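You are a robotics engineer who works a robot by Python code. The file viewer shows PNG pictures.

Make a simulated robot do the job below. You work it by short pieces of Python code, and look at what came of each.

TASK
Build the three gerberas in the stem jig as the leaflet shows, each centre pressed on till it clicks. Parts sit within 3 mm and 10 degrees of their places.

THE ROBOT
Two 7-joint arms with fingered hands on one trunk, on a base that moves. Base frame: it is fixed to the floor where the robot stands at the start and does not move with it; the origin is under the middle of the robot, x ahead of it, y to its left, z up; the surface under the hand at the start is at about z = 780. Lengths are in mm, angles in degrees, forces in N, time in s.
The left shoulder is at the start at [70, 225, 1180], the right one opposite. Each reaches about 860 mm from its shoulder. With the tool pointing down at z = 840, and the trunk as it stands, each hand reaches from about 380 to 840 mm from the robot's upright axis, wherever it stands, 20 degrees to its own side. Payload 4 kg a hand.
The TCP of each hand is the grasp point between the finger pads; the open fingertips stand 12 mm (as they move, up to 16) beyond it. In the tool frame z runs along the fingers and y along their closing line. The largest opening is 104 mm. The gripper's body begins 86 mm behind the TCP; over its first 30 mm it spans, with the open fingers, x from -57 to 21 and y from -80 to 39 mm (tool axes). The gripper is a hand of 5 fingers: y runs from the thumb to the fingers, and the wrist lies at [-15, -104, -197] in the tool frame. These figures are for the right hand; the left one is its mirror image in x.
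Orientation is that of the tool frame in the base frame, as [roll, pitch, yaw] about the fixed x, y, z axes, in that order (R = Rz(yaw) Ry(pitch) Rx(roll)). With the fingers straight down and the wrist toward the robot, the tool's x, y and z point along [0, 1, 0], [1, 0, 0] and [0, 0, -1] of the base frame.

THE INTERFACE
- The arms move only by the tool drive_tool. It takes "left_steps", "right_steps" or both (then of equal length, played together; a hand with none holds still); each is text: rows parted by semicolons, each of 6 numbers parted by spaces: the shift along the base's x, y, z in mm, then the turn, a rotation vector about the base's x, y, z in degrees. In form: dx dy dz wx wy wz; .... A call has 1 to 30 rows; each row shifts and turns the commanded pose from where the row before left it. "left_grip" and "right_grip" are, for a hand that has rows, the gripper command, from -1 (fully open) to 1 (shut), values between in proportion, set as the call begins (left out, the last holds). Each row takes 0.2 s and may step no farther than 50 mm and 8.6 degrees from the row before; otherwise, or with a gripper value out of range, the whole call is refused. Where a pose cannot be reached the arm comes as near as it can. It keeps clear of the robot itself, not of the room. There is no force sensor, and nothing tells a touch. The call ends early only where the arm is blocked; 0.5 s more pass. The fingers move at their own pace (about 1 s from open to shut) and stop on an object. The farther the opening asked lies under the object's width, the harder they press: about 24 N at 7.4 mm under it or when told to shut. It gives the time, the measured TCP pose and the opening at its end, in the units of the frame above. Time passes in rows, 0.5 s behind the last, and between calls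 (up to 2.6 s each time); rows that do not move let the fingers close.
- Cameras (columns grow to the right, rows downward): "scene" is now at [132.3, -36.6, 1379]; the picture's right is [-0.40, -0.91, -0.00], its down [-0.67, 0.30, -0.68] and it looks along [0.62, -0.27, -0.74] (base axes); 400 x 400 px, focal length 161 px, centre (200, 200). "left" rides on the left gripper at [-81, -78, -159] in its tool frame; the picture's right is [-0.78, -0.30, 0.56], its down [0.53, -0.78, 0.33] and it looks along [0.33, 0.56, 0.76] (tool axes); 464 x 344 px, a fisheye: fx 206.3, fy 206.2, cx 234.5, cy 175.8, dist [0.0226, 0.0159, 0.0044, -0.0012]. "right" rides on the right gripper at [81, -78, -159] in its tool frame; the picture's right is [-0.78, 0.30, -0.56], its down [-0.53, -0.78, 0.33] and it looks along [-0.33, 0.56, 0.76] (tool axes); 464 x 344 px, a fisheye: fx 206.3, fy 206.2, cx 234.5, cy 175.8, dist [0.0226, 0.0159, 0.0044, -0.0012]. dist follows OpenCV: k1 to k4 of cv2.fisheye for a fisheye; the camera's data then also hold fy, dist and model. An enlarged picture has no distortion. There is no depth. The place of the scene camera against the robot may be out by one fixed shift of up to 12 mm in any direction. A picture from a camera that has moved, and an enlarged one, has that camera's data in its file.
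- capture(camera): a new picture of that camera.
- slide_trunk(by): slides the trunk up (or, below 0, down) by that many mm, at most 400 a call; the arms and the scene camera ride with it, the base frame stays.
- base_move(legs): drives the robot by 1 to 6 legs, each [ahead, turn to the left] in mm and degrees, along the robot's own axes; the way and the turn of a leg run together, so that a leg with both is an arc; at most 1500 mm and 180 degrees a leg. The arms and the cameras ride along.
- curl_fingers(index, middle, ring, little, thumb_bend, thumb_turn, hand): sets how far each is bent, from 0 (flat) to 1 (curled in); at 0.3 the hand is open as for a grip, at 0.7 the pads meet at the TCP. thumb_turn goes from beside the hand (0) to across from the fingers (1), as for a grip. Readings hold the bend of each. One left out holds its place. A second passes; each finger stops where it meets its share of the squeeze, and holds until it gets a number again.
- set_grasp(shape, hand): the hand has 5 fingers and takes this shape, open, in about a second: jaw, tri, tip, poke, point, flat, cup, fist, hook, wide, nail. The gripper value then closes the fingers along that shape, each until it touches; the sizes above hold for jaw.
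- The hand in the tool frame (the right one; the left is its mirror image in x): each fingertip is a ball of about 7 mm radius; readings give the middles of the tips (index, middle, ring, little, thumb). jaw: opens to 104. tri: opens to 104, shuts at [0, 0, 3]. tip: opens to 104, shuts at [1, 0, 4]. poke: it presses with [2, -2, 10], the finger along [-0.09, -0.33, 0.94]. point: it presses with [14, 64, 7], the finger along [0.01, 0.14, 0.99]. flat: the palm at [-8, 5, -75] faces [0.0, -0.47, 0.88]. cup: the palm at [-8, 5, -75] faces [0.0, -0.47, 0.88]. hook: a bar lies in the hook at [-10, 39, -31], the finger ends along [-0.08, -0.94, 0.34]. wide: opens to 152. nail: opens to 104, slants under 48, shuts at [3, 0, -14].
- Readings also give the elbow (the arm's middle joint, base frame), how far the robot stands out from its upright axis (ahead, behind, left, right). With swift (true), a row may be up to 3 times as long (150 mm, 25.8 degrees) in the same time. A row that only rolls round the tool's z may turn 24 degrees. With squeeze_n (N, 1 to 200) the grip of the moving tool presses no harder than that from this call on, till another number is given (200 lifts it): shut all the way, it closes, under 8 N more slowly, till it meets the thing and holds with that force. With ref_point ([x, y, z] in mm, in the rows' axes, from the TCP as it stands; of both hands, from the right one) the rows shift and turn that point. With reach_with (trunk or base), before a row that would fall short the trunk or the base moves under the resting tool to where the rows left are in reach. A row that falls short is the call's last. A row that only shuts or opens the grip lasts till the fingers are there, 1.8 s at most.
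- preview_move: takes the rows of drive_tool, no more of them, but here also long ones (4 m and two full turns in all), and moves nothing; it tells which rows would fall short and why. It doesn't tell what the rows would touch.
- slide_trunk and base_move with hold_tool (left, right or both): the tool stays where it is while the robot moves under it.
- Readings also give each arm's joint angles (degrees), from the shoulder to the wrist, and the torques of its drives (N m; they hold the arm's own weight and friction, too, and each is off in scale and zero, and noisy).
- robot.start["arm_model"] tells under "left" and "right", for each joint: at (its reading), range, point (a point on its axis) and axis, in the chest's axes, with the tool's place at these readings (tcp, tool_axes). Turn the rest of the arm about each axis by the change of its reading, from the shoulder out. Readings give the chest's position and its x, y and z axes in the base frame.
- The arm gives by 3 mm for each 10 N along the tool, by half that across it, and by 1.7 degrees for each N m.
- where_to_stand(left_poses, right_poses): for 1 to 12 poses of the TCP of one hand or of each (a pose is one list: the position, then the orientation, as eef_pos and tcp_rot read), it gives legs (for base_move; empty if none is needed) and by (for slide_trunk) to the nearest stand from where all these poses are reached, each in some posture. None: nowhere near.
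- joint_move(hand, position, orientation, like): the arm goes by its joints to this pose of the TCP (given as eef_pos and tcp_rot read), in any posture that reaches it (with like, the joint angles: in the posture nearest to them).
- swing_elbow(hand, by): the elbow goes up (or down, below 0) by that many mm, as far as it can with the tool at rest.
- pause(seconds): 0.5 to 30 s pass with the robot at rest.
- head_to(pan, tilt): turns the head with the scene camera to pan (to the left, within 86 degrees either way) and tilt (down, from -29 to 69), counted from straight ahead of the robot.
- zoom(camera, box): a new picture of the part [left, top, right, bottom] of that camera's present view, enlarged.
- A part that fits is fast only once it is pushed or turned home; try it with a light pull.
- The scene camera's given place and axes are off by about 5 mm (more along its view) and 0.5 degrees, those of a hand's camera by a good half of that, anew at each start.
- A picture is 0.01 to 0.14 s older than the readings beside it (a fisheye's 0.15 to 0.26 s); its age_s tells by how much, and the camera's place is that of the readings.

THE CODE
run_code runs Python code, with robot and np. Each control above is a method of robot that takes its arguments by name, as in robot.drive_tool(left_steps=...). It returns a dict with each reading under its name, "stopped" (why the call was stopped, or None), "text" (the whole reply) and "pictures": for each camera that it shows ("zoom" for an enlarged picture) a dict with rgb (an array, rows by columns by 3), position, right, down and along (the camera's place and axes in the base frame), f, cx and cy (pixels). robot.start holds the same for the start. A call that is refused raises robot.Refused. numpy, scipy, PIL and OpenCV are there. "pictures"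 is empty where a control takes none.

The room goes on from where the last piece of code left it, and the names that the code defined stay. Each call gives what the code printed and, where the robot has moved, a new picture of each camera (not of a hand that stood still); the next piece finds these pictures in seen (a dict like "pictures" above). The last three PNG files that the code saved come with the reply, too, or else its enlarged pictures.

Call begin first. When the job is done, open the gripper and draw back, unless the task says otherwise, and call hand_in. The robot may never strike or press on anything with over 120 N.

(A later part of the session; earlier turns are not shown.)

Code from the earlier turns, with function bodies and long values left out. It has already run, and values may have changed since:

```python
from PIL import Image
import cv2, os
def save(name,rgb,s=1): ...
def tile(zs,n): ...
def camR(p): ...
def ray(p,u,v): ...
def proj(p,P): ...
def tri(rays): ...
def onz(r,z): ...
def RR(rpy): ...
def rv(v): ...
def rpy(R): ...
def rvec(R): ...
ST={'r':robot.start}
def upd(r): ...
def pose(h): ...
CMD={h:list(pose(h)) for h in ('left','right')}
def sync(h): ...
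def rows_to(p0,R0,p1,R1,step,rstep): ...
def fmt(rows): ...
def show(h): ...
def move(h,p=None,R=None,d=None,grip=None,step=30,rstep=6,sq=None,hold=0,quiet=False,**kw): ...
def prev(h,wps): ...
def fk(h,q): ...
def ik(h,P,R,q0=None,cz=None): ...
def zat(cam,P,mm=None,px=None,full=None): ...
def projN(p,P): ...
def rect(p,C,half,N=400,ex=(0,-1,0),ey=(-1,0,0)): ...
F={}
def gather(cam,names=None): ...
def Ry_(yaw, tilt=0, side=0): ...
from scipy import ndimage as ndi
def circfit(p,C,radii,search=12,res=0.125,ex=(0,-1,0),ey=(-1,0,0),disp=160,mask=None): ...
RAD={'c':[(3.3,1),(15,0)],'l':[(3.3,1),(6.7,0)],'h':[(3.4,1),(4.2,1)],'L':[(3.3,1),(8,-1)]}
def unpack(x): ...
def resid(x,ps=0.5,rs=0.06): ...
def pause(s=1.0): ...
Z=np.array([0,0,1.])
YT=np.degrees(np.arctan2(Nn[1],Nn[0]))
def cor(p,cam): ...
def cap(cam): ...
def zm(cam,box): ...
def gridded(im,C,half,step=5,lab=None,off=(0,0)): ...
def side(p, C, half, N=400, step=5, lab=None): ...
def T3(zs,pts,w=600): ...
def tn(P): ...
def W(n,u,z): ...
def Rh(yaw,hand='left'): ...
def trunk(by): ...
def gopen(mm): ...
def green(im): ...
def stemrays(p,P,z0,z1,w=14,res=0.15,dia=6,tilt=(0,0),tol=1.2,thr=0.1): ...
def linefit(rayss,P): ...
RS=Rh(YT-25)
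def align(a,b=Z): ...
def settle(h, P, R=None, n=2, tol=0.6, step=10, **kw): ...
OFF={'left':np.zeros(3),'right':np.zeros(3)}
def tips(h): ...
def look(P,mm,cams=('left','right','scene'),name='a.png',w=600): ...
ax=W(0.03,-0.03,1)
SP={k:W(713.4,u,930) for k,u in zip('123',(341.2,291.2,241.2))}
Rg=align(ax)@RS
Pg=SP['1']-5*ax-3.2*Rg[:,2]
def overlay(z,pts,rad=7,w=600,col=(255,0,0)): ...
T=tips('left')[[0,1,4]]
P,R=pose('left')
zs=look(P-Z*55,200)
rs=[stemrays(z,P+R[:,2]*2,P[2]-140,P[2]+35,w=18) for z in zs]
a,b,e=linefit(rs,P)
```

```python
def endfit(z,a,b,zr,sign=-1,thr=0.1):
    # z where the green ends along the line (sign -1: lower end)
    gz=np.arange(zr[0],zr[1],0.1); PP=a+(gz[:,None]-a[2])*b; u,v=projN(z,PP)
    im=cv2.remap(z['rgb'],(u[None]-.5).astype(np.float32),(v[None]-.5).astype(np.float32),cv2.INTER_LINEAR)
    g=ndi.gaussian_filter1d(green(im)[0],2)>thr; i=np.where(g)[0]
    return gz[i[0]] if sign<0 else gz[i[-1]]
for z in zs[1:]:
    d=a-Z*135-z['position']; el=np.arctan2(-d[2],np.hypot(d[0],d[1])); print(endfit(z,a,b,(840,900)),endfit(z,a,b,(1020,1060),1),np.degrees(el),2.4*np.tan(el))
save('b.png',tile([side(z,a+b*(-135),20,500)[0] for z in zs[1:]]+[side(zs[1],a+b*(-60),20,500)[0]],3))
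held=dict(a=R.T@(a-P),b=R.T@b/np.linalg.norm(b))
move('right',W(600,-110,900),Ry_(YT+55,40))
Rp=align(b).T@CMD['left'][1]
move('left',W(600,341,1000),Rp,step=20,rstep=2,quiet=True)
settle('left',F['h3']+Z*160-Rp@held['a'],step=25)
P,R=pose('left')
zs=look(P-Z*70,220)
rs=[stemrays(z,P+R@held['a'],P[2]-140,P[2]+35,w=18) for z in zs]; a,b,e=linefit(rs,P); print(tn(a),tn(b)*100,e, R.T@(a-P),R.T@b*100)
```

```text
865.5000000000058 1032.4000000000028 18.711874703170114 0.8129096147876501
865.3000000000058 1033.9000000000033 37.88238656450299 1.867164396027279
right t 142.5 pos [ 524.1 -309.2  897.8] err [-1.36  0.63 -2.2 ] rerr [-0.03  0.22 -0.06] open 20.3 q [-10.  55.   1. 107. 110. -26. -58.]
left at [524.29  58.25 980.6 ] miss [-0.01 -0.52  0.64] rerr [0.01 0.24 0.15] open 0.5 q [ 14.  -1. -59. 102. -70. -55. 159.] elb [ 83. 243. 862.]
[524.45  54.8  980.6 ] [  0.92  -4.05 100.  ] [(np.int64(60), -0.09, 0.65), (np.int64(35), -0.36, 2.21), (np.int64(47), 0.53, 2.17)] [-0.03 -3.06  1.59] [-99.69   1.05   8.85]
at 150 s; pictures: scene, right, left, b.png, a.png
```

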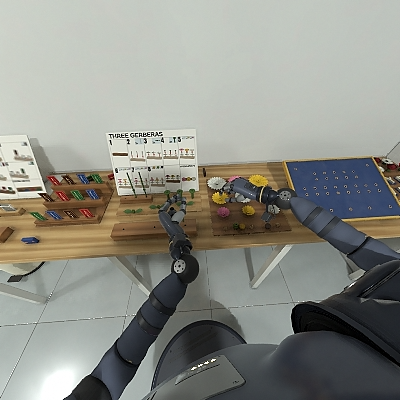

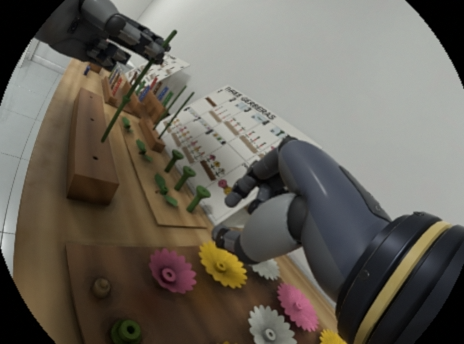

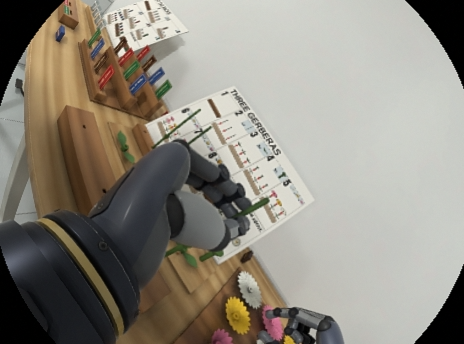

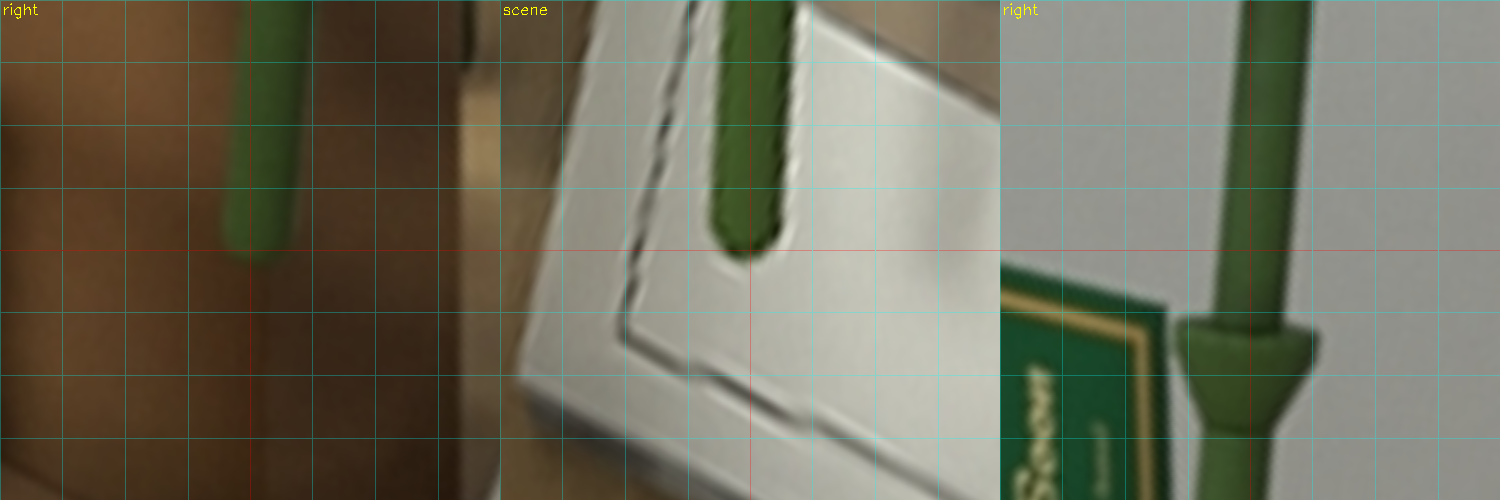

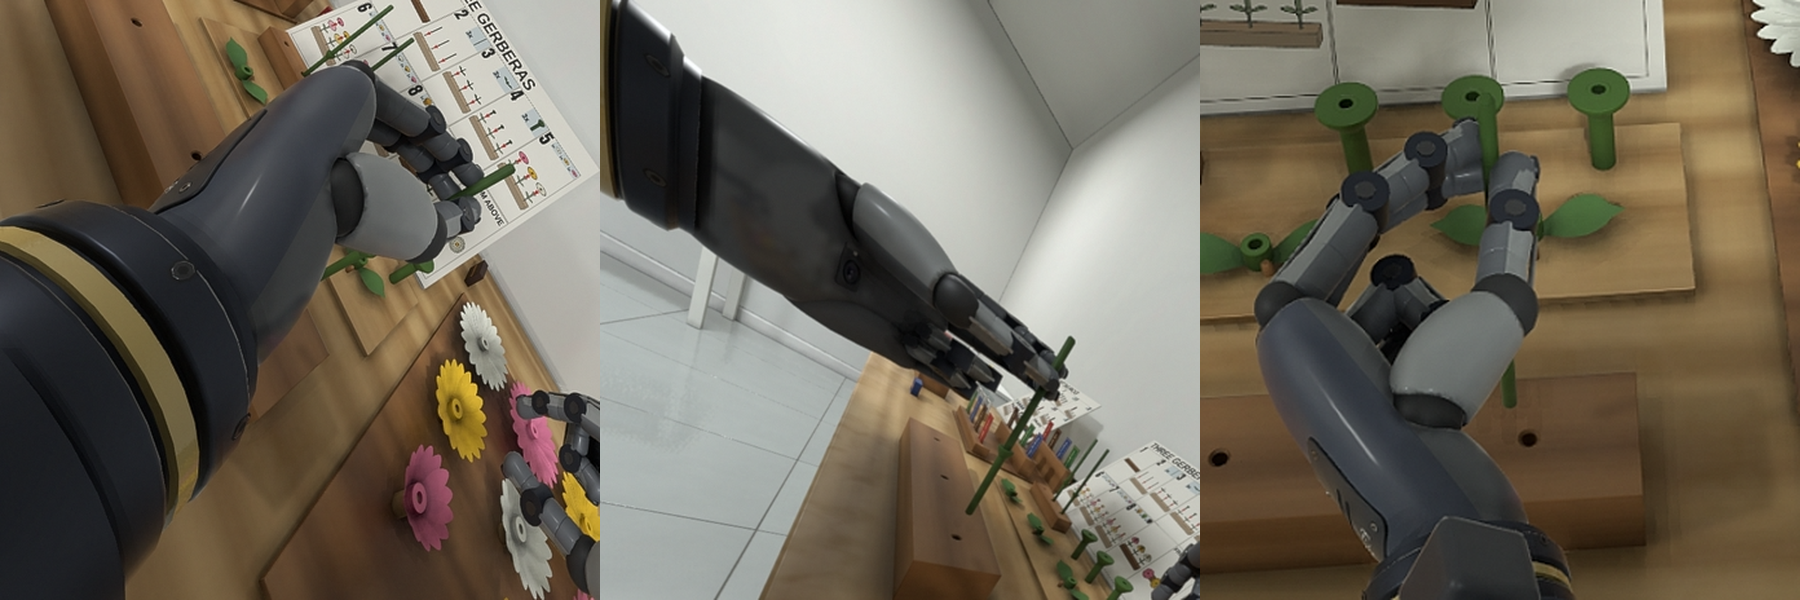

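```python
for k in '123': F['h'+k][2]=819.8
def shifted(z,d):
    z=dict(z); z['position']=z['position']+d; return z
def stem_vs_hole(hn,h='left',cams=('right','scene'),disp=True):
    P,R=pose(h); a0=P+R@held['a']; b0=R@held['b']; b0=b0/b0[2]
    rs=[];ims=[]
    for c in cams:
        f=cap(c)
        z=zat(c,F[hn]+Z*15,mm=75,full=f)
        H,sc,d=circfit(z,F[hn],RAD['h'],search=4,res=0.12,disp=400)
        dd=F[hn]-H if sc>0.15 else SH.get(c,np.zeros(3))
        SH[c]=dd; print(c,'shift',tn(dd),round(sc,2))
        r=stemrays(shifted(z,dd),a0,max(P[2]-132,821),P[2]-85,w=10,tilt=b0[:2])
        z2=zat(c,a0-Z*15,mm=120,full=f)
        r+=stemrays(shifted(z2,dd),a0,P[2]-60,P[2]+28,w=10,tilt=b0[:2]); rs.append(r)
        ims.append(side(shifted(z,dd),F[hn]+Z*8,22,500,2)[0]); ims.append(np.array(Image.fromarray(z2['rgb']).resize((500,500))))
    a,b,e=linefit(rs,P); bot=a-b*held['L']/np.linalg.norm(b)
    print('tilt%',tn(b)[:2]*100,'bottom-hole',tn(bot-F[hn]),e)
    held['a']=R.T@(a-P); held['b']=R.T@b/np.linalg.norm(b)
    if disp: save('a.png',tile(ims,len(ims)))
    return a,b,bot
SH={}; held['L']=135.3
a,b,bot=stem_vs_hole('h3')
```

```text
right shift [ 1.26 -1.52  0.  ] 0.2
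scene shift [0.26 0.16 0.  ] 0.22
tilt% [ 1.18 -3.46] bottom-hole [-0.09  3.65 25.59] [(np.int64(200), -0.0, 0.06), (np.int64(46), 0.02, 0.14)]
at 150 s; pictures: a.png
```

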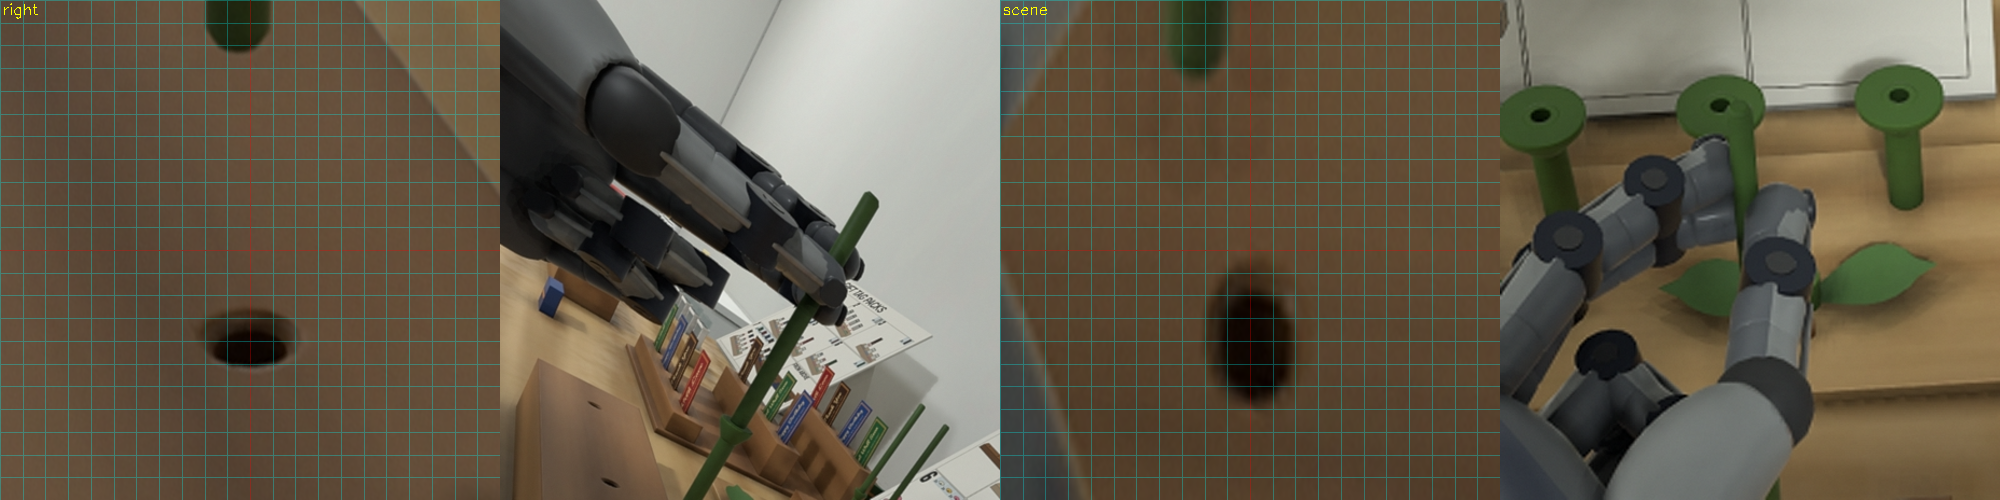

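```python
def correct(h,b,pt,target,step=8,maxrot=8):
    # turn so that axis b is upright, and bring the held point pt to target (relative move)
    P,R=pose(h); Q=align(b).T
    Pn_=target+Q@(P-pt)
    move(h,CMD[h][0]+Pn_-P,Q@CMD[h][1],step=step,rstep=1.5,quiet=True); pause(0.8)
correct('left',b,bot,F['h3']+Z*4)
a,b,bot=stem_vs_hole('h3')
```

```text
right shift [ 0.99 -1.49  0.  ] 0.19
scene shift [0.26 0.16 0.  ] 0.15
tilt% [ 3.9  -2.35] bottom-hole [-6.61  3.09  3.44] [(np.int64(168), -0.0, 0.07), (np.int64(51), 0.18, 0.92)]
at 151 s; pictures: scene, left, a.png
```

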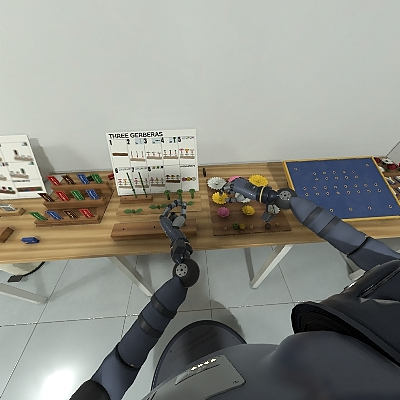

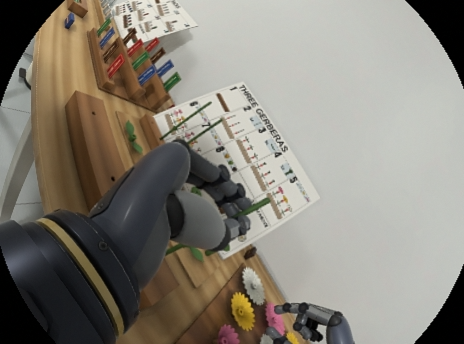

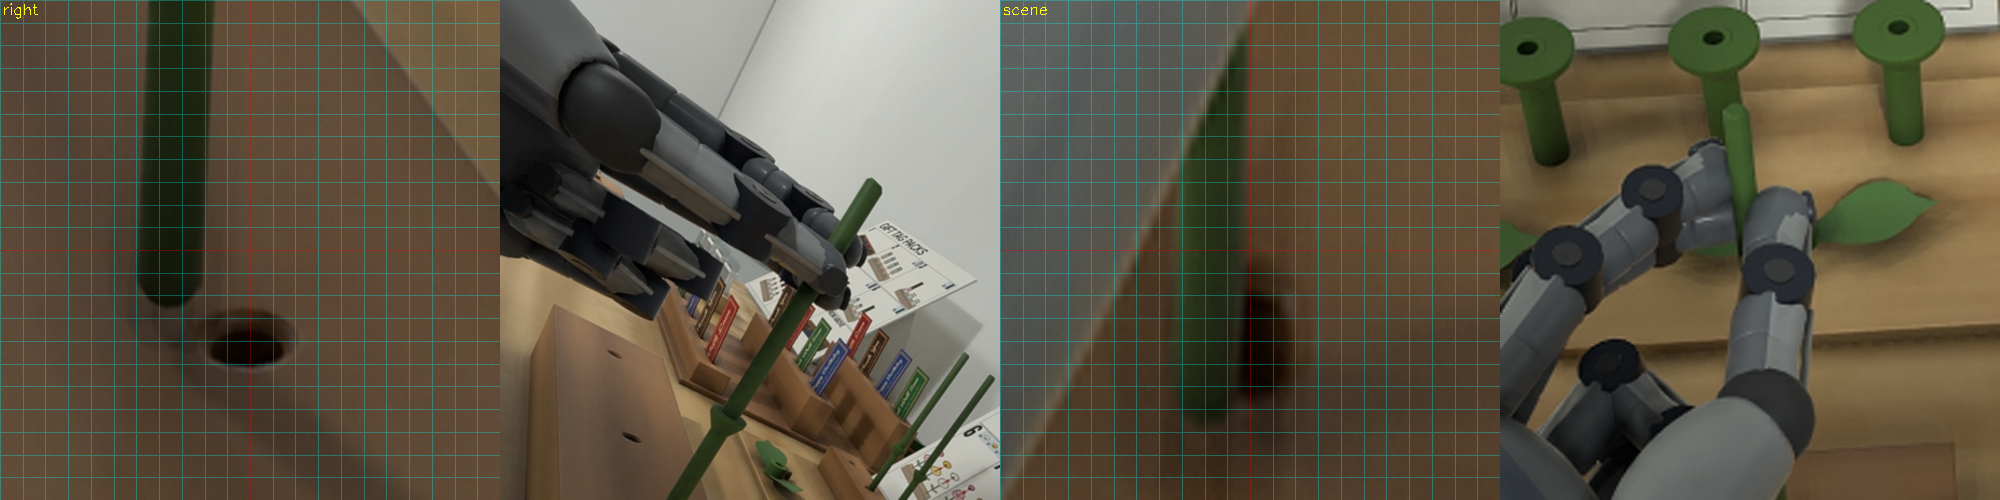

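```python
for i in range(3):
    print(ST['r']['left_fingertips'],ST['r']['left_tcp_rot'],held)
    pause(1.0); a,b,bot=stem_vs_hole('h3')
print(ST['r']['left_fingertips'],held)
```

```text
[[-7.9, 6.5, 4.0], [7.6, 4.7, 4.7], [24.6, -5.2, -65.2], [36.8, -5.6, -70.9], [1.3, -9.8, 3.7]] [10.5, 85.1, -34.2] {'a': array([ 0.14, -2.72,  2.12]), 'b': array([-0.99,  0.01,  0.13]), 'L': 135.3}
right shift [ 1.15 -1.56  0.  ] 0.2
scene shift [0.26 0.16 0.  ] 0.13
tilt% [ 7.89 -1.2 ] bottom-hole [-11.9    1.61   3.83] [(np.int64(199), -0.0, 0.07), (np.int64(53), 0.29, 1.22)]
[[-7.9, 6.5, 4.0], [8.7, 3.4, 4.0], [24.6, -5.2, -65.2], [36.8, -5.6, -70.9], [1.3, -9.8, 3.7]] [10.5, 85.1, -34.2] {'a': array([ 0.14, -2.62,  2.16]), 'b': array([-0.99,  0.04,  0.16]), 'L': 135.3}
right shift [ 1.15 -1.56  0.  ] 0.2
scene shift [0.26 0.16 0.  ] 0.14
tilt% [ 7.87 -1.23] bottom-hole [-11.92   1.66   3.73] [(np.int64(196), -0.0, 0.07), (np.int64(52), 0.29, 1.18)]
[[-7.9, 6.5, 4.0], [8.7, 3.4, 4.0], [24.6, -5.2, -65.2], [36.8, -5.6, -70.9], [1.3, -9.8, 3.7]] [10.5, 85.1, -34.2] {'a': array([ 0.14, -2.62,  2.1 ]), 'b': array([-0.99,  0.04,  0.16]), 'L': 135.3}
right shift [ 1.15 -1.56  0.  ] 0.2
scene shift [0.26 0.16 0.  ] 0.14
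tilt% [ 7.81 -1.47] bottom-hole [-11.79   2.05   3.72] [(np.int64(204), 0.0, 0.06), (np.int64(48), 0.31, 1.21)]
[[-7.9, 6.5, 4.0], [8.7, 3.4, 4.0], [24.6, -5.2, -65.2], [36.8, -5.6, -70.9], [1.3, -9.8, 3.7]] {'a': array([ 0.14, -2.55,  2.13]), 'b': array([-0.99,  0.03,  0.16]), 'L': 135.3}
at 154 s; pictures: scene, a.png
```

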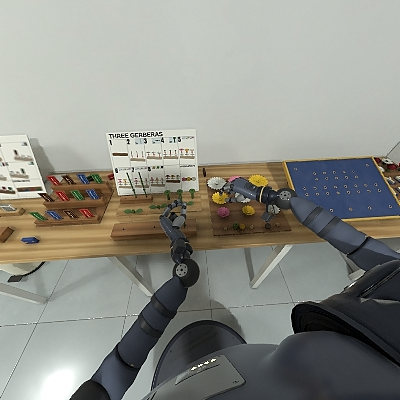

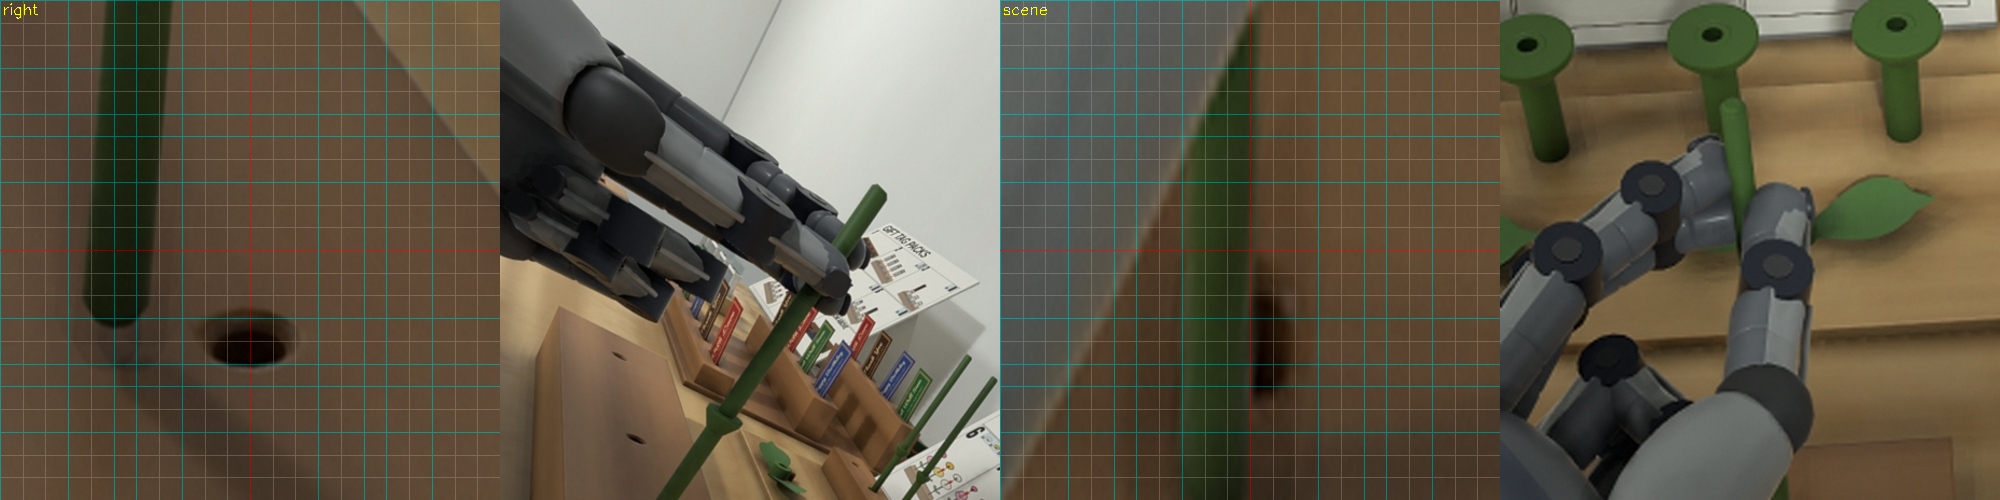

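```python
correct('left',b,bot,F['h3']+Z*4); pause(1)
a,b,bot=stem_vs_hole('h3'); print(ST['r']['left_fingertips'],held)
```

```text
right shift [ 1.3  -1.63  0.  ] 0.2
scene shift [0.11 0.23 0.  ] 0.22
tilt% [-6.88 -4.07] bottom-hole [9.66 6.43 3.83] [(np.int64(141), -0.0, 0.07), (np.int64(49), 0.19, 0.92)]
[[-9.7, 4.8, 3.1], [7.8, 4.3, 5.4], [24.6, -5.2, -65.2], [36.8, -5.6, -70.9], [0.4, -10.5, 2.0]] {'a': array([ 0.21, -1.7 ,  1.76]), 'b': array([-0.99, -0.03,  0.11]), 'L': 135.3}
at 157 s; pictures: scene, left, a.png
```

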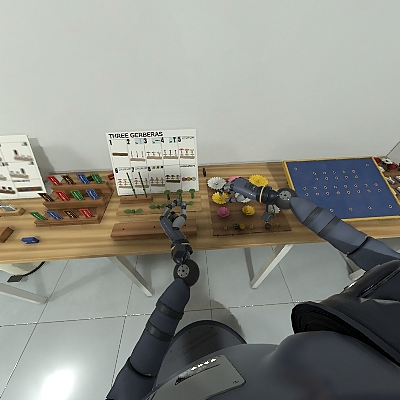

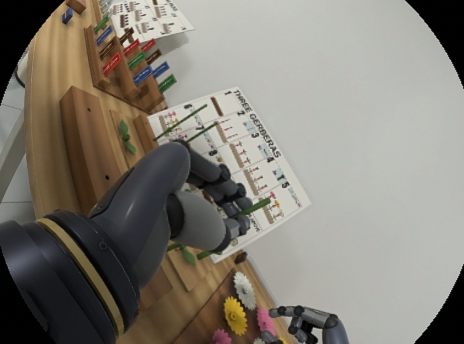

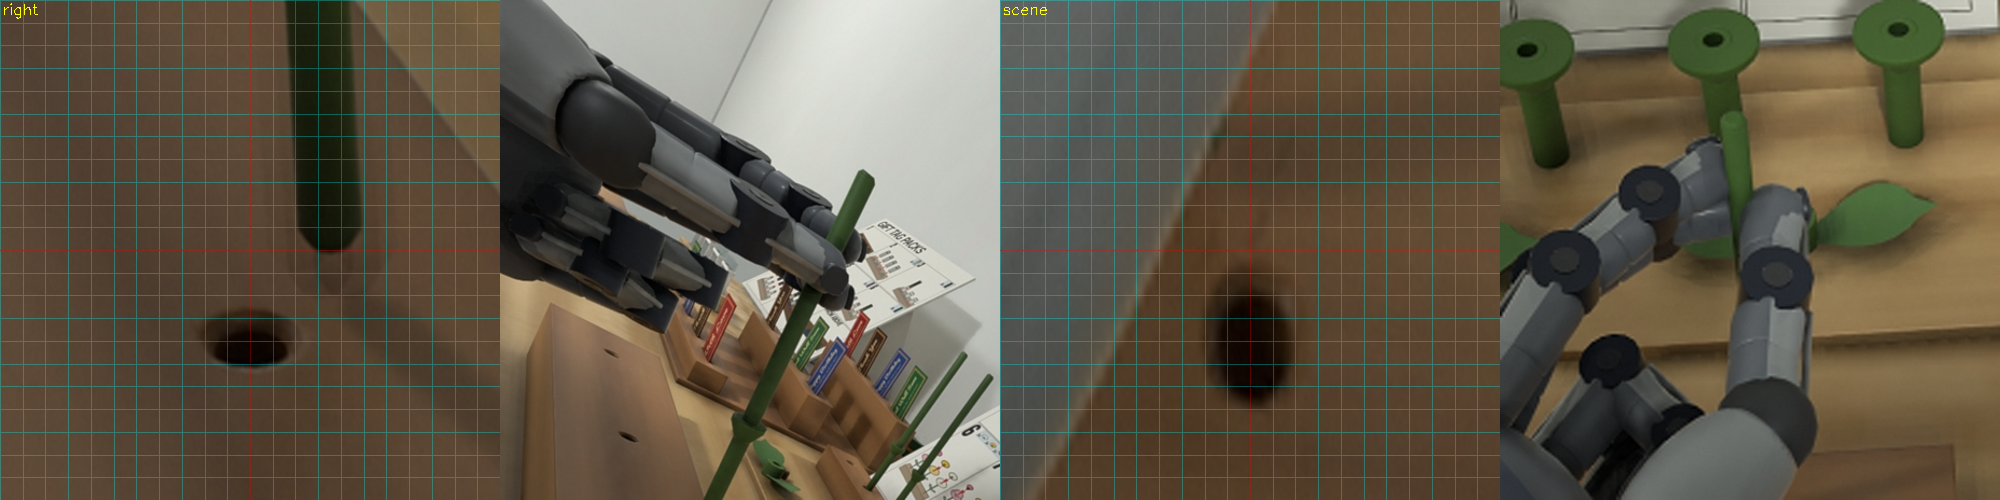

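```python
def quick(h='left'):
    P,R=pose(h); out=[]
    z=zat('right',P-Z*95,mm=100)
    r=stemrays(z,P,P[2]-130,P[2]-75,w=25)
    d=P-z['position']; d[2]=0; d/=np.linalg.norm(d); ex=np.array([d[1],-d[0],0])
    Q=np.array([o+dd*((P-o)@d)/(dd@d) for o,dd in r]); k=np.polyfit(Q[:,2]-P[2],(Q-P)@ex,1)
    print(ST['r']['t'],'tilt%% %.2f foot %.2f'%(k[0]*100,np.polyval(k,-135)),np.array(ST['r'][h+'_fingertips'])[[0,1,4]].ravel(),ST['r'][h+'_bend'])
for i in range(6): pause(0.5); quick()
print('rows')
for i in range(5): move('left',d=[0,0,0],hold=2,quiet=True); quick()
print('up')
for i in range(4): move('left',d=[0,0,2],quiet=True); pause(0.5); quick()
save('a.png',np.zeros((8,8,3)))
```

```text
158.0 tilt% -4.93 foot 6.85 [ -9.7   4.8   3.1   7.8   4.3   5.4   0.4 -10.5   2. ] [0.7, 0.7, 1.0, 1.0, 0.67, 1.0]
158.5 tilt% -3.08 foot 3.78 [-8.7  6.2  3.4  9.6  3.8  4.3  0.6 -9.3  2.8] [0.7, 0.71, 1.0, 1.0, 0.67, 1.0]
159.0 tilt% -2.03 foot 2.27 [-8.7  6.2  3.4  9.6  3.8  4.3  0.6 -9.3  2.8] [0.7, 0.71, 1.0, 1.0, 0.67, 1.0]
159.5 tilt% -2.07 foot 2.23 [-8.7  6.2  3.4  9.6  3.8  4.3  0.6 -9.3  2.8] [0.7, 0.71, 1.0, 1.0, 0.67, 1.0]
160.0 tilt% -2.10 foot 2.23 [-8.7  6.2  3.4  9.6  3.8  4.3  0.6 -9.3  2.8] [0.7, 0.71, 1.0, 1.0, 0.68, 1.0]
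160.5 tilt% -2.00 foot 2.36 [ -8.7   6.2   3.4   9.6   3.8   4.3   1.3 -10.7   2.5] [0.7, 0.71, 1.0, 1.0, 0.68, 1.0]
rows
161.2 tilt% -2.10 foot 2.33 [ -8.7   6.2   3.4   9.6   3.8   4.3   1.3 -10.7   2.5] [0.7, 0.71, 1.0, 1.0, 0.68, 1.0]
161.9 tilt% -1.98 foot 2.34 [ -8.7   6.2   3.4   9.6   3.8   4.3   1.3 -10.7   2.5] [0.7, 0.71, 1.0, 1.0, 0.68, 1.0]
162.6 tilt% -1.95 foot 2.31 [ -8.7   6.2   3.4   9.6   3.8   4.3   1.3 -10.7   2.5] [0.7, 0.71, 1.0, 1.0, 0.68, 1.0]
163.3 tilt% -2.04 foot 2.35 [ -8.7   6.2   3.4   9.6   3.8   4.3   1.3 -10.7   2.5] [0.7, 0.71, 1.0, 1.0, 0.68, 1.0]
164.1 tilt% -1.94 foot 2.31 [ -8.7   6.2   3.4   9.6   3.8   4.3   1.3 -10.7   2.5] [0.7, 0.71, 1.0, 1.0, 0.68, 1.0]
up
165.2 tilt% -3.30 foot 6.49 [ -8.7   5.6   2.7   8.9   3.9   4.9   1.3 -10.7   2.5] [0.7, 0.7, 1.0, 1.0, 0.68, 1.0]
166.3 tilt% 1.53 foot 3.41 [ -8.7   5.6   2.7   8.9   3.9   4.9   1.3 -10.7   2.5] [0.7, 0.7, 1.0, 1.0, 0.68, 1.0]
167.2 tilt% -3.18 foot 3.84 [ -8.7   5.6   2.7   8.9   3.9   4.9   1.3 -10.7   2.5] [0.7, 0.7, 1.0, 1.0, 0.68, 1.0]
168.2 tilt% -3.16 foot 5.36 [ -8.7   5.6   2.7   8.9   3.9   4.9   1.3 -10.7   2.5] [0.7, 0.7, 1.0, 1.0, 0.68, 1.0]
at 168 s; pictures: scene, left, a.png
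```

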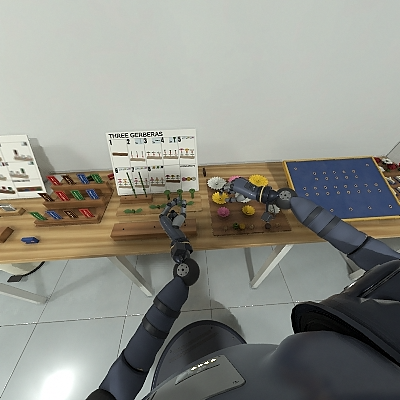

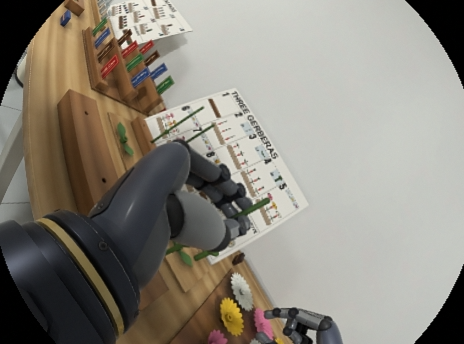

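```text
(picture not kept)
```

```python
move('left',R=rv([0,0,-20])@CMD['left'][1],rstep=3,quiet=True); pause(3)
a,b,bot=stem_vs_hole('h3')
correct('left',b,bot,F['h3']+Z*2.5,step=3); pause(3)
a,b,bot=stem_vs_hole('h3')
pause(1); a,b,bot=stem_vs_hole('h3')
```

```text
right shift [ 1.11 -1.45  0.  ] 0.2
scene shift [0.15 0.12 0.  ] 0.19
tilt% [ 2.96 -1.51] bottom-hole [-6.6   2.48 11.97] [(np.int64(130), -0.0, 0.08), (np.int64(146), -0.0, 0.1)]
right shift [ 1.37 -1.48  0.  ] 0.19
scene shift [-0.05  0.3   0.  ] 0.21
tilt% [-2.38 -3.28] bottom-hole [4.2  4.51 2.91] [(np.int64(197), 0.0, 0.08), (np.int64(79), -0.07, 0.33)]
right shift [ 1.53 -1.55  0.  ] 0.19
scene shift [0.26 0.16 0.  ] 0.22
tilt% [-3.04 -1.92] bottom-hole [5.24 2.42 2.89] [(np.int64(206), -0.0, 0.07), (np.int64(83), -0.06, 0.31)]
at 179 s; pictures: scene, left, a.png
```

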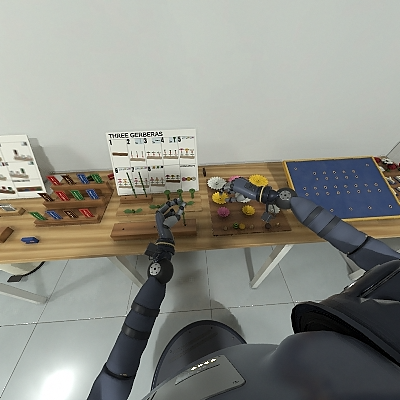

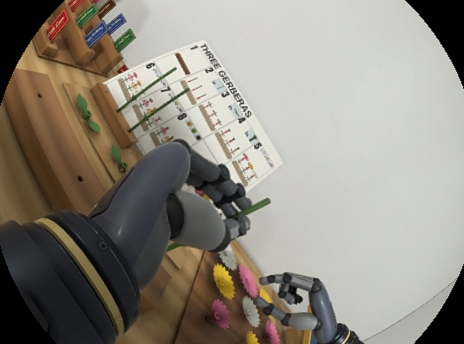

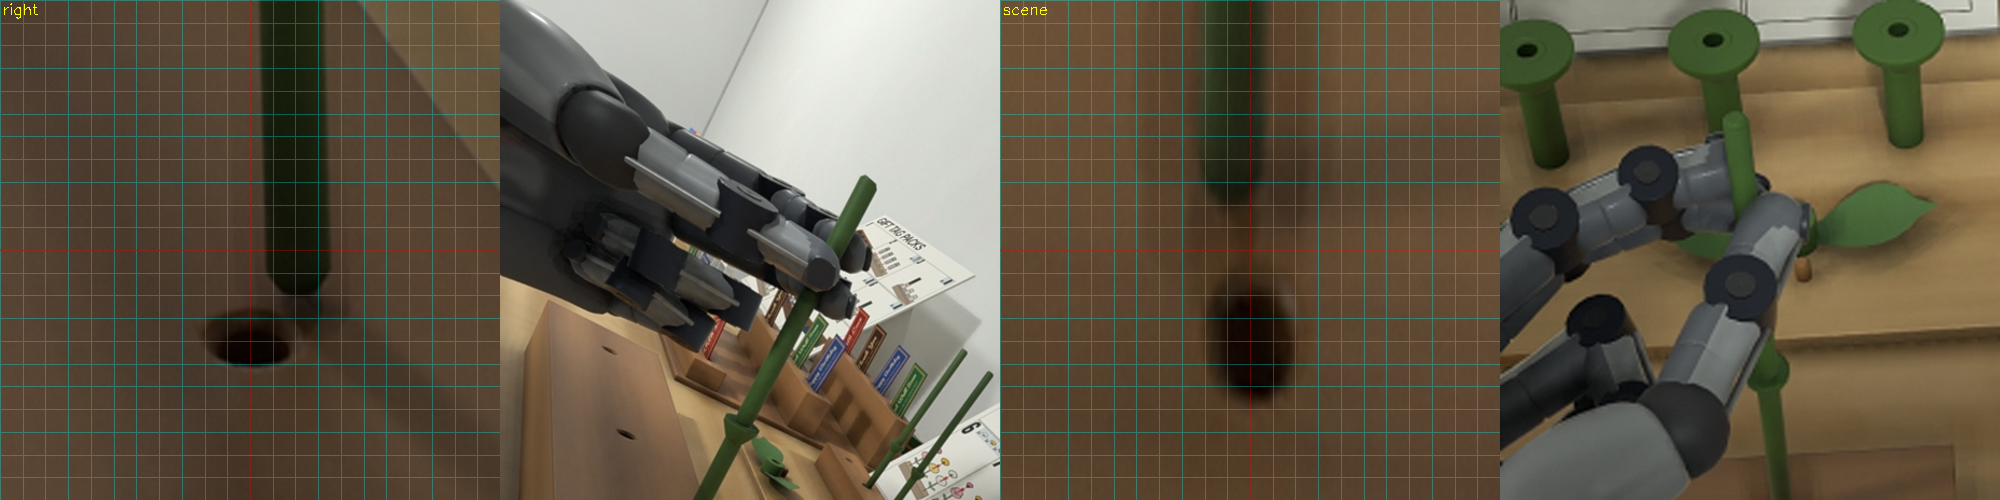

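```python
def foot(hn,h='left',cams=('right','scene')):
    P,R=pose(h); a0=P+R@held['a']; rs=[]
    for c in cams:
        z=shifted(zat(c,F[hn]+Z*22,mm=80,full=FULL[c]),SH[c])
        rs.append(stemrays(z,F[hn],max(P[2]-131,824),P[2]-85,w=18))
    a,b,e=linefit(rs,P); bot=a-b*held['L']/np.linalg.norm(b)
    print(ST['r']['t'],'tilt%',tn(b)[:2]*100,'foot-hole',tn(bot-F[hn]),[int(x[0]) for x in e])
    return a,b,bot
FULL={c:cap(c) for c in ('right','scene')}
for i in range(12):
    a,b,bot=foot('h3'); e=bot-F['h3']
    if np.hypot(*e[:2])<1.2:
        move('left',d=[0,0,-e[2]-3.5],step=7,quiet=True); print('down'); break
    move('left',d=np.r_[-e[:2],2-e[2]]*0.8,quiet=True); pause(0.5)
pause(0.5)
a,b,bot=stem_vs_hole('h3')
```

```text
179.2 tilt% [-3.42 -2.22] foot-hole [5.41 2.55 2.91] [46, 15]
180.3 tilt% [-5.57 -1.67] foot-hole [4.63 0.09 0.83] [54, 24]
181.4 tilt% [-5.63 -2.17] foot-hole [1.2  0.31 2.65] [72, 31]
182.4 tilt% [-5.65 -2.12] foot-hole [-0.01  0.14  1.05] [60, 32]
down
right shift [ 1.83 -1.69  0.  ] 0.2
scene shift [0.19 1.41 0.  ] 0.16
tilt% [-5.82 -2.01] bottom-hole [ 1.24  1.72 -2.94] [(np.int64(186), -0.0, 0.08), (np.int64(77), -0.08, 0.41)]
at 184 s; pictures: scene, left, a.png
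```

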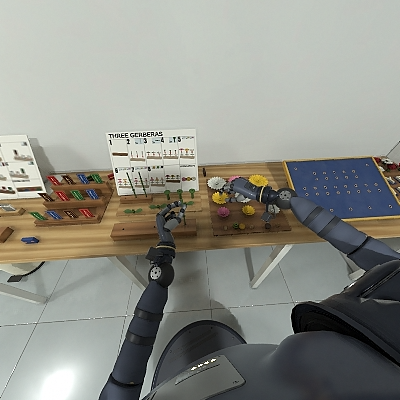

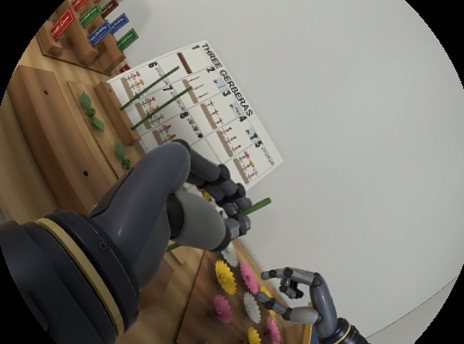

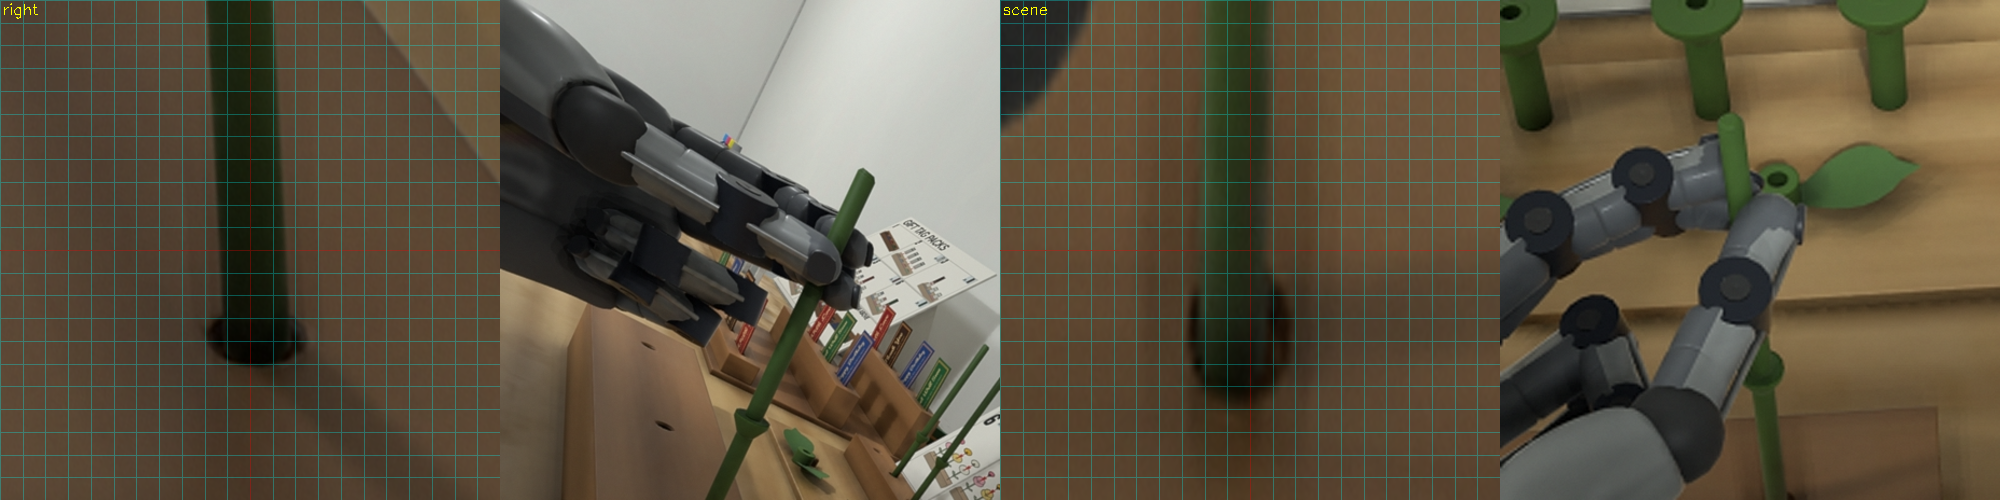

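```python
def stemstate(hn,ztop,cams=('right','scene'),disp=False):
    rs=[];zz=[]
    for c in cams:
        f=cap(c); H=F[hn]
        z1=shifted(zat(c,H+Z*35,mm=85,full=f),SH.get(c,0)); z2=shifted(zat(c,H+Z*(ztop-820-25),mm=90,full=f),SH.get(c,0))
        rs.append(stemrays(z1,H,826,885,w=12)+stemrays(z2,H,ztop-65,ztop-3,w=12)); zz+= [z1,z2]
    a,b,e=linefit(rs,H+Z*100)
    z=zz[1]; d=a+Z*30-z['position']; el=np.arctan2(-d[2],np.hypot(d[0],d[1]))
    zt=endfit(z,a,b,(ztop-15,ztop+15),1)-2.3*abs(np.tan(el))
    top=a+b*(zt-a[2])
    print('tilt%',tn(b)[:2]*100,'top-hole',tn(top-H),'top z %.1f'%zt,'TCP z %.1f'%pose('left')[0][2],e)
    if disp: save('a.png',tile([np.array(Image.fromarray(z['rgb']).resize((450,450))) for z in zz],len(zz)))
    return top,b
SH['right']=W(1.2,-1.5,0); SH['scene']=W(.2,.2,0)
move('left',d=np.r_[(-b*132)[:2],-2],step=4,quiet=True); pause(0.5)
for i in range(4):
    top,b=stemstate('h3',pose('left')[0][2]+30)
    e=(top-F['h3'])*0.8; move('left',d=[-e[0]*.7,-e[1]*.7,-6],step=3,quiet=True); pause(0.5)
top,b=stemstate('h3',pose('left')[0][2]+30,disp=True)
```

```text
tilt% [-0.34  0.54] top-hole [ -0.98   0.75 165.21] top z 985.0 TCP z 950.2 [(np.int64(180), -0.0, 0.07), (np.int64(96), -0.0, 0.08)]
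tilt% [0.06 0.61] top-hole [ -0.13   0.68 162.21] top z 982.0 TCP z 948.4 [(np.int64(185), -0.0, 0.06), (np.int64(87), -0.0, 0.1)]
tilt% [0.12 0.57] top-hole [ -0.11   0.58 162.31] top z 982.1 TCP z 948.4 [(np.int64(169), -0.0, 0.08), (np.int64(76), 0.0, 0.1)]
tilt% [0.08 0.4 ] top-hole [ -0.19   0.37 162.31] top z 982.1 TCP z 948.5 [(np.int64(167), -0.0, 0.07), (np.int64(79), -0.0, 0.09)]
tilt% [0.37 0.53] top-hole [ -0.02   0.63 162.81] top z 982.6 TCP z 948.5 [(np.int64(182), -0.0, 0.08), (np.int64(87), 0.0, 0.1)]
at 190 s; pictures: scene, left, a.png
```

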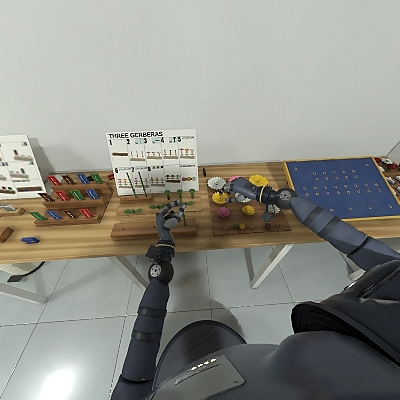

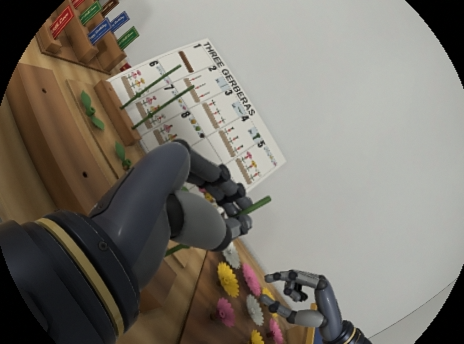

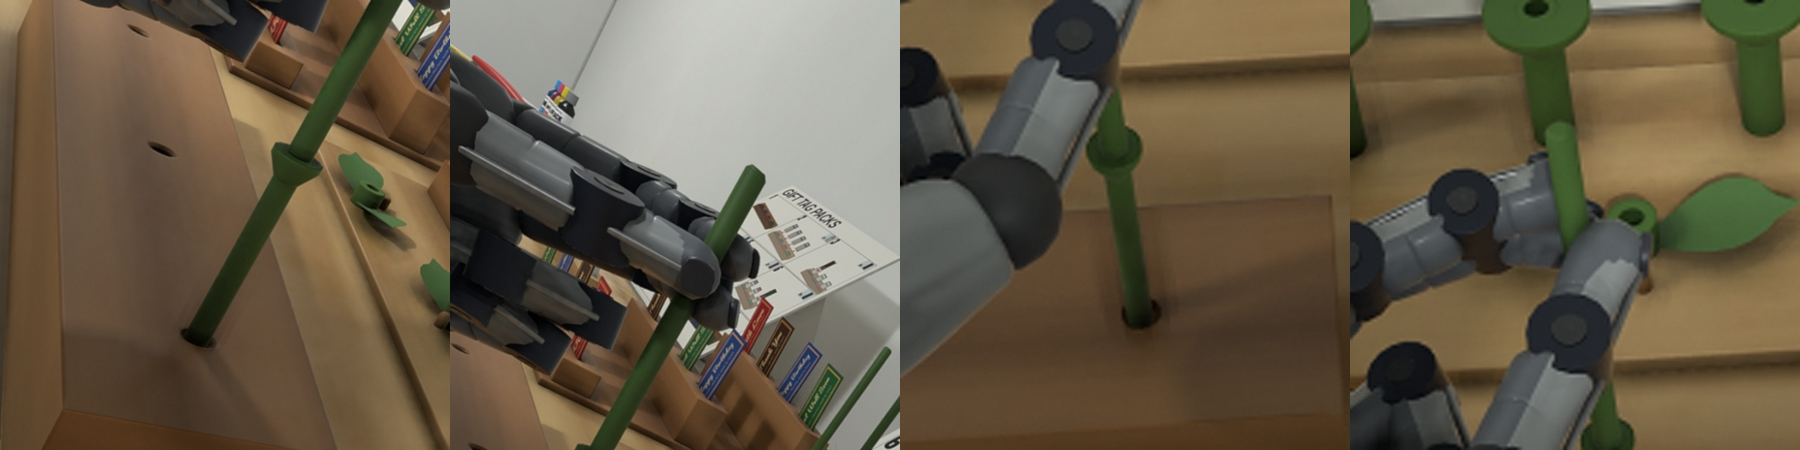

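```python
print(CMD['left'][0],pose('left')[0]); print(ST['r']['text'])
r=robot.preview_move(left_steps='0 0 -10 0 0 0; 0 0 -15 0 0 0'); print(r['text'])
```

```text
[ 512.68 -125.77  924.96] [ 514.3 -126.5  948.5]
t: 190.0
left_eef_pos: [514.3, -126.5, 948.5]
left_tcp_rot: [13.9, 79.2, -50.9]
left_opening: 0.0
left_shape: tri
left_bend: [0.7, 0.71, 1.0, 1.0, 0.68, 1.0]
left_fingertips: [[-7.7, 5.8, 3.5], [7.5, 4.5, 4.1], [24.6, -5.2, -65.2], [36.8, -5.6, -70.9], [-0.7, -10.4, 3.2]]
left_joint angles: [-1.8, -8.3, -32.7, 97.8, -86.7, -3.8, 172.3]
left_joint torques: [6.24, -7.85, -1.51, 5.98, -0.15, 0.3, -0.13]
left_elbow: [78.1, 167.3, 855.7]
right_eef_pos: [524.6, -309.2, 898.3]
right_tcp_rot: [140.2, 0.0, 124.8]
right_opening: 20.3
right_shape: tip
right_bend: [0.62, 0.93, 0.95, 0.96, 0.62, 1.0]
right_fingertips: [[0.0, 16.3, 4.3], [-8.9, -3.7, -47.4], [-24.7, -7.6, -54.6], [-36.0, -7.9, -62.1], [-0.3, -16.8, 2.4]]
right_joint angles: [-9.8, 54.9, 1.0, 107.1, 109.5, -25.6, -57.8]
right_joint torques: [5.02, 6.66, 4.38, 6.77, 0.26, 0.65, 0.04]
right_elbow: [56.4, -495.1, 987.0]
trunk travel left (down, up): [-675.0, 265.0]
robot x, y, heading: [-0.6, 1.0, -0.2]
stands out: [553.0, 270.0, 308.0, 570.0]
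chest position: [0.6, -1.1, 1179.1]
chest axes: [[1.0, 0.0, -0.0001], [0.0, 1.0, 0.0002], [0.0001, -0.0002, 1.0]]
head pan, tilt: [-23.9, 47.4]
left hand would fall short: row 1, 2 (row 1: the arm would meet the robot's body; short by 10.0 mm and 0.0 degrees; another posture of the arm reaches the last pose; with reach_with the robot looks for a place from which the rows are in reach)
left fingertips at the last pose, as now bent (base frame): [[519.0, -124.0, 931.0], [519.0, -127.0, 917.0], [484.0, -72.0, 886.0], [483.0, -69.0, 873.0], [505.0, -131.0, 924.0]]
at 190 s; pictures: scene
```

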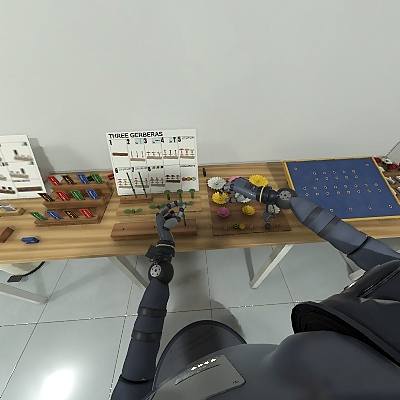

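```python
def move(h,p=None,R=None,d=None,grip=None,step=30,rstep=6,sq=None,hold=0,quiet=False,**kw):
    p0,R0=CMD[h]
    p1=p0.copy() if p is None else np.array(p,float)
    if d is not None: p1=p1+np.array(d,float)
    R1=R0 if R is None else R
    rows=rows_to(p0,R0,p1,R1,step,rstep)+[np.zeros(6)]*hold
    for i in range(0,len(rows),30):
        a={h+'_steps':fmt(rows[i:i+30])}
        if grip is not None: a[h+'_grip']=float(grip)
        if sq is not None: a['squeeze_n']=sq
        r=upd(robot.drive_tool(**a,**kw))
        bad=[l for l in r['text'].split('\n') if 'short' in l or 'blocked' in l]
        if r.get('stopped') or bad:
            print(bad); pause(0.5); sync(h); OFF[h]=np.zeros(3); show(h); raise RuntimeError('stopped')
    CMD[h]=[p1,R1]
    if not quiet: show(h)
    return r
r=upd(robot.swing_elbow(hand='left',by=50)); print(r['text'][:700]); pause(0.5); sync('left'); OFF['left']=np.zeros(3)
top,b=stemstate('h3',pose('left')[0][2]+32,disp=True)
r=robot.preview_move(left_steps='0 0 -10 0 0 0; 0 0 -20 0 0 0'); print(r['text'])
```

```text
t: 190.5
left_eef_pos: [514.3, -126.5, 948.5]
left_tcp_rot: [13.9, 79.2, -50.9]
left_opening: 0.0
left_shape: tri
left_bend: [0.7, 0.71, 1.0, 1.0, 0.68, 1.0]
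left_fingertips: [[-9.4, 5.0, 3.9], [7.5, 4.5, 4.1], [24.6, -5.2, -65.2], [36.8, -5.6, -70.9], [0.4, -10.2, 3.0]]
left_joint angles: [-1.8, -8.3, -32.7, 97.8, -86.7, -3.8, 172.3]
left_joint torques: [6.39, -7.97, -1.39, 6.4, -0.18, 0.33, -0.1]
left_elbow: [78.1, 167.3, 855.7]
left hand out of reach, approached as far as the arm can: row 1
right_eef_pos: [524.6, -309.2, 898.3]
right_tcp_rot: [140.2, 0.0, 124.8]
right_opening: 20.3
right_shape: tip
right_bend: [0.62, 0.93, 0.95, 0.96, 0.62, 1.0]
right_fingertips: [[0.0, 16.3, 4.3], [-8.9,
tilt% [0.42 0.51] top-hole [  0.04   0.54 162.91] top z 982.7 TCP z 948.5 [(np.int64(173), 0.0, 0.07), (np.int64(85), 0.0, 0.1)]
left hand would fall short: row 1, 2 (row 1: the arm would meet the robot's body; short by 10.0 mm and 0.0 degrees; another posture of the arm reaches the last pose; with reach_with the robot looks for a place from which the rows are in reach)
left fingertips at the last pose, as now bent (base frame): [[519.0, -124.0, 927.0], [519.0, -127.0, 912.0], [484.0, -72.0, 881.0], [483.0, -69.0, 868.0], [505.0, -132.0, 918.0]]
at 191 s; pictures: scene, a.png
```

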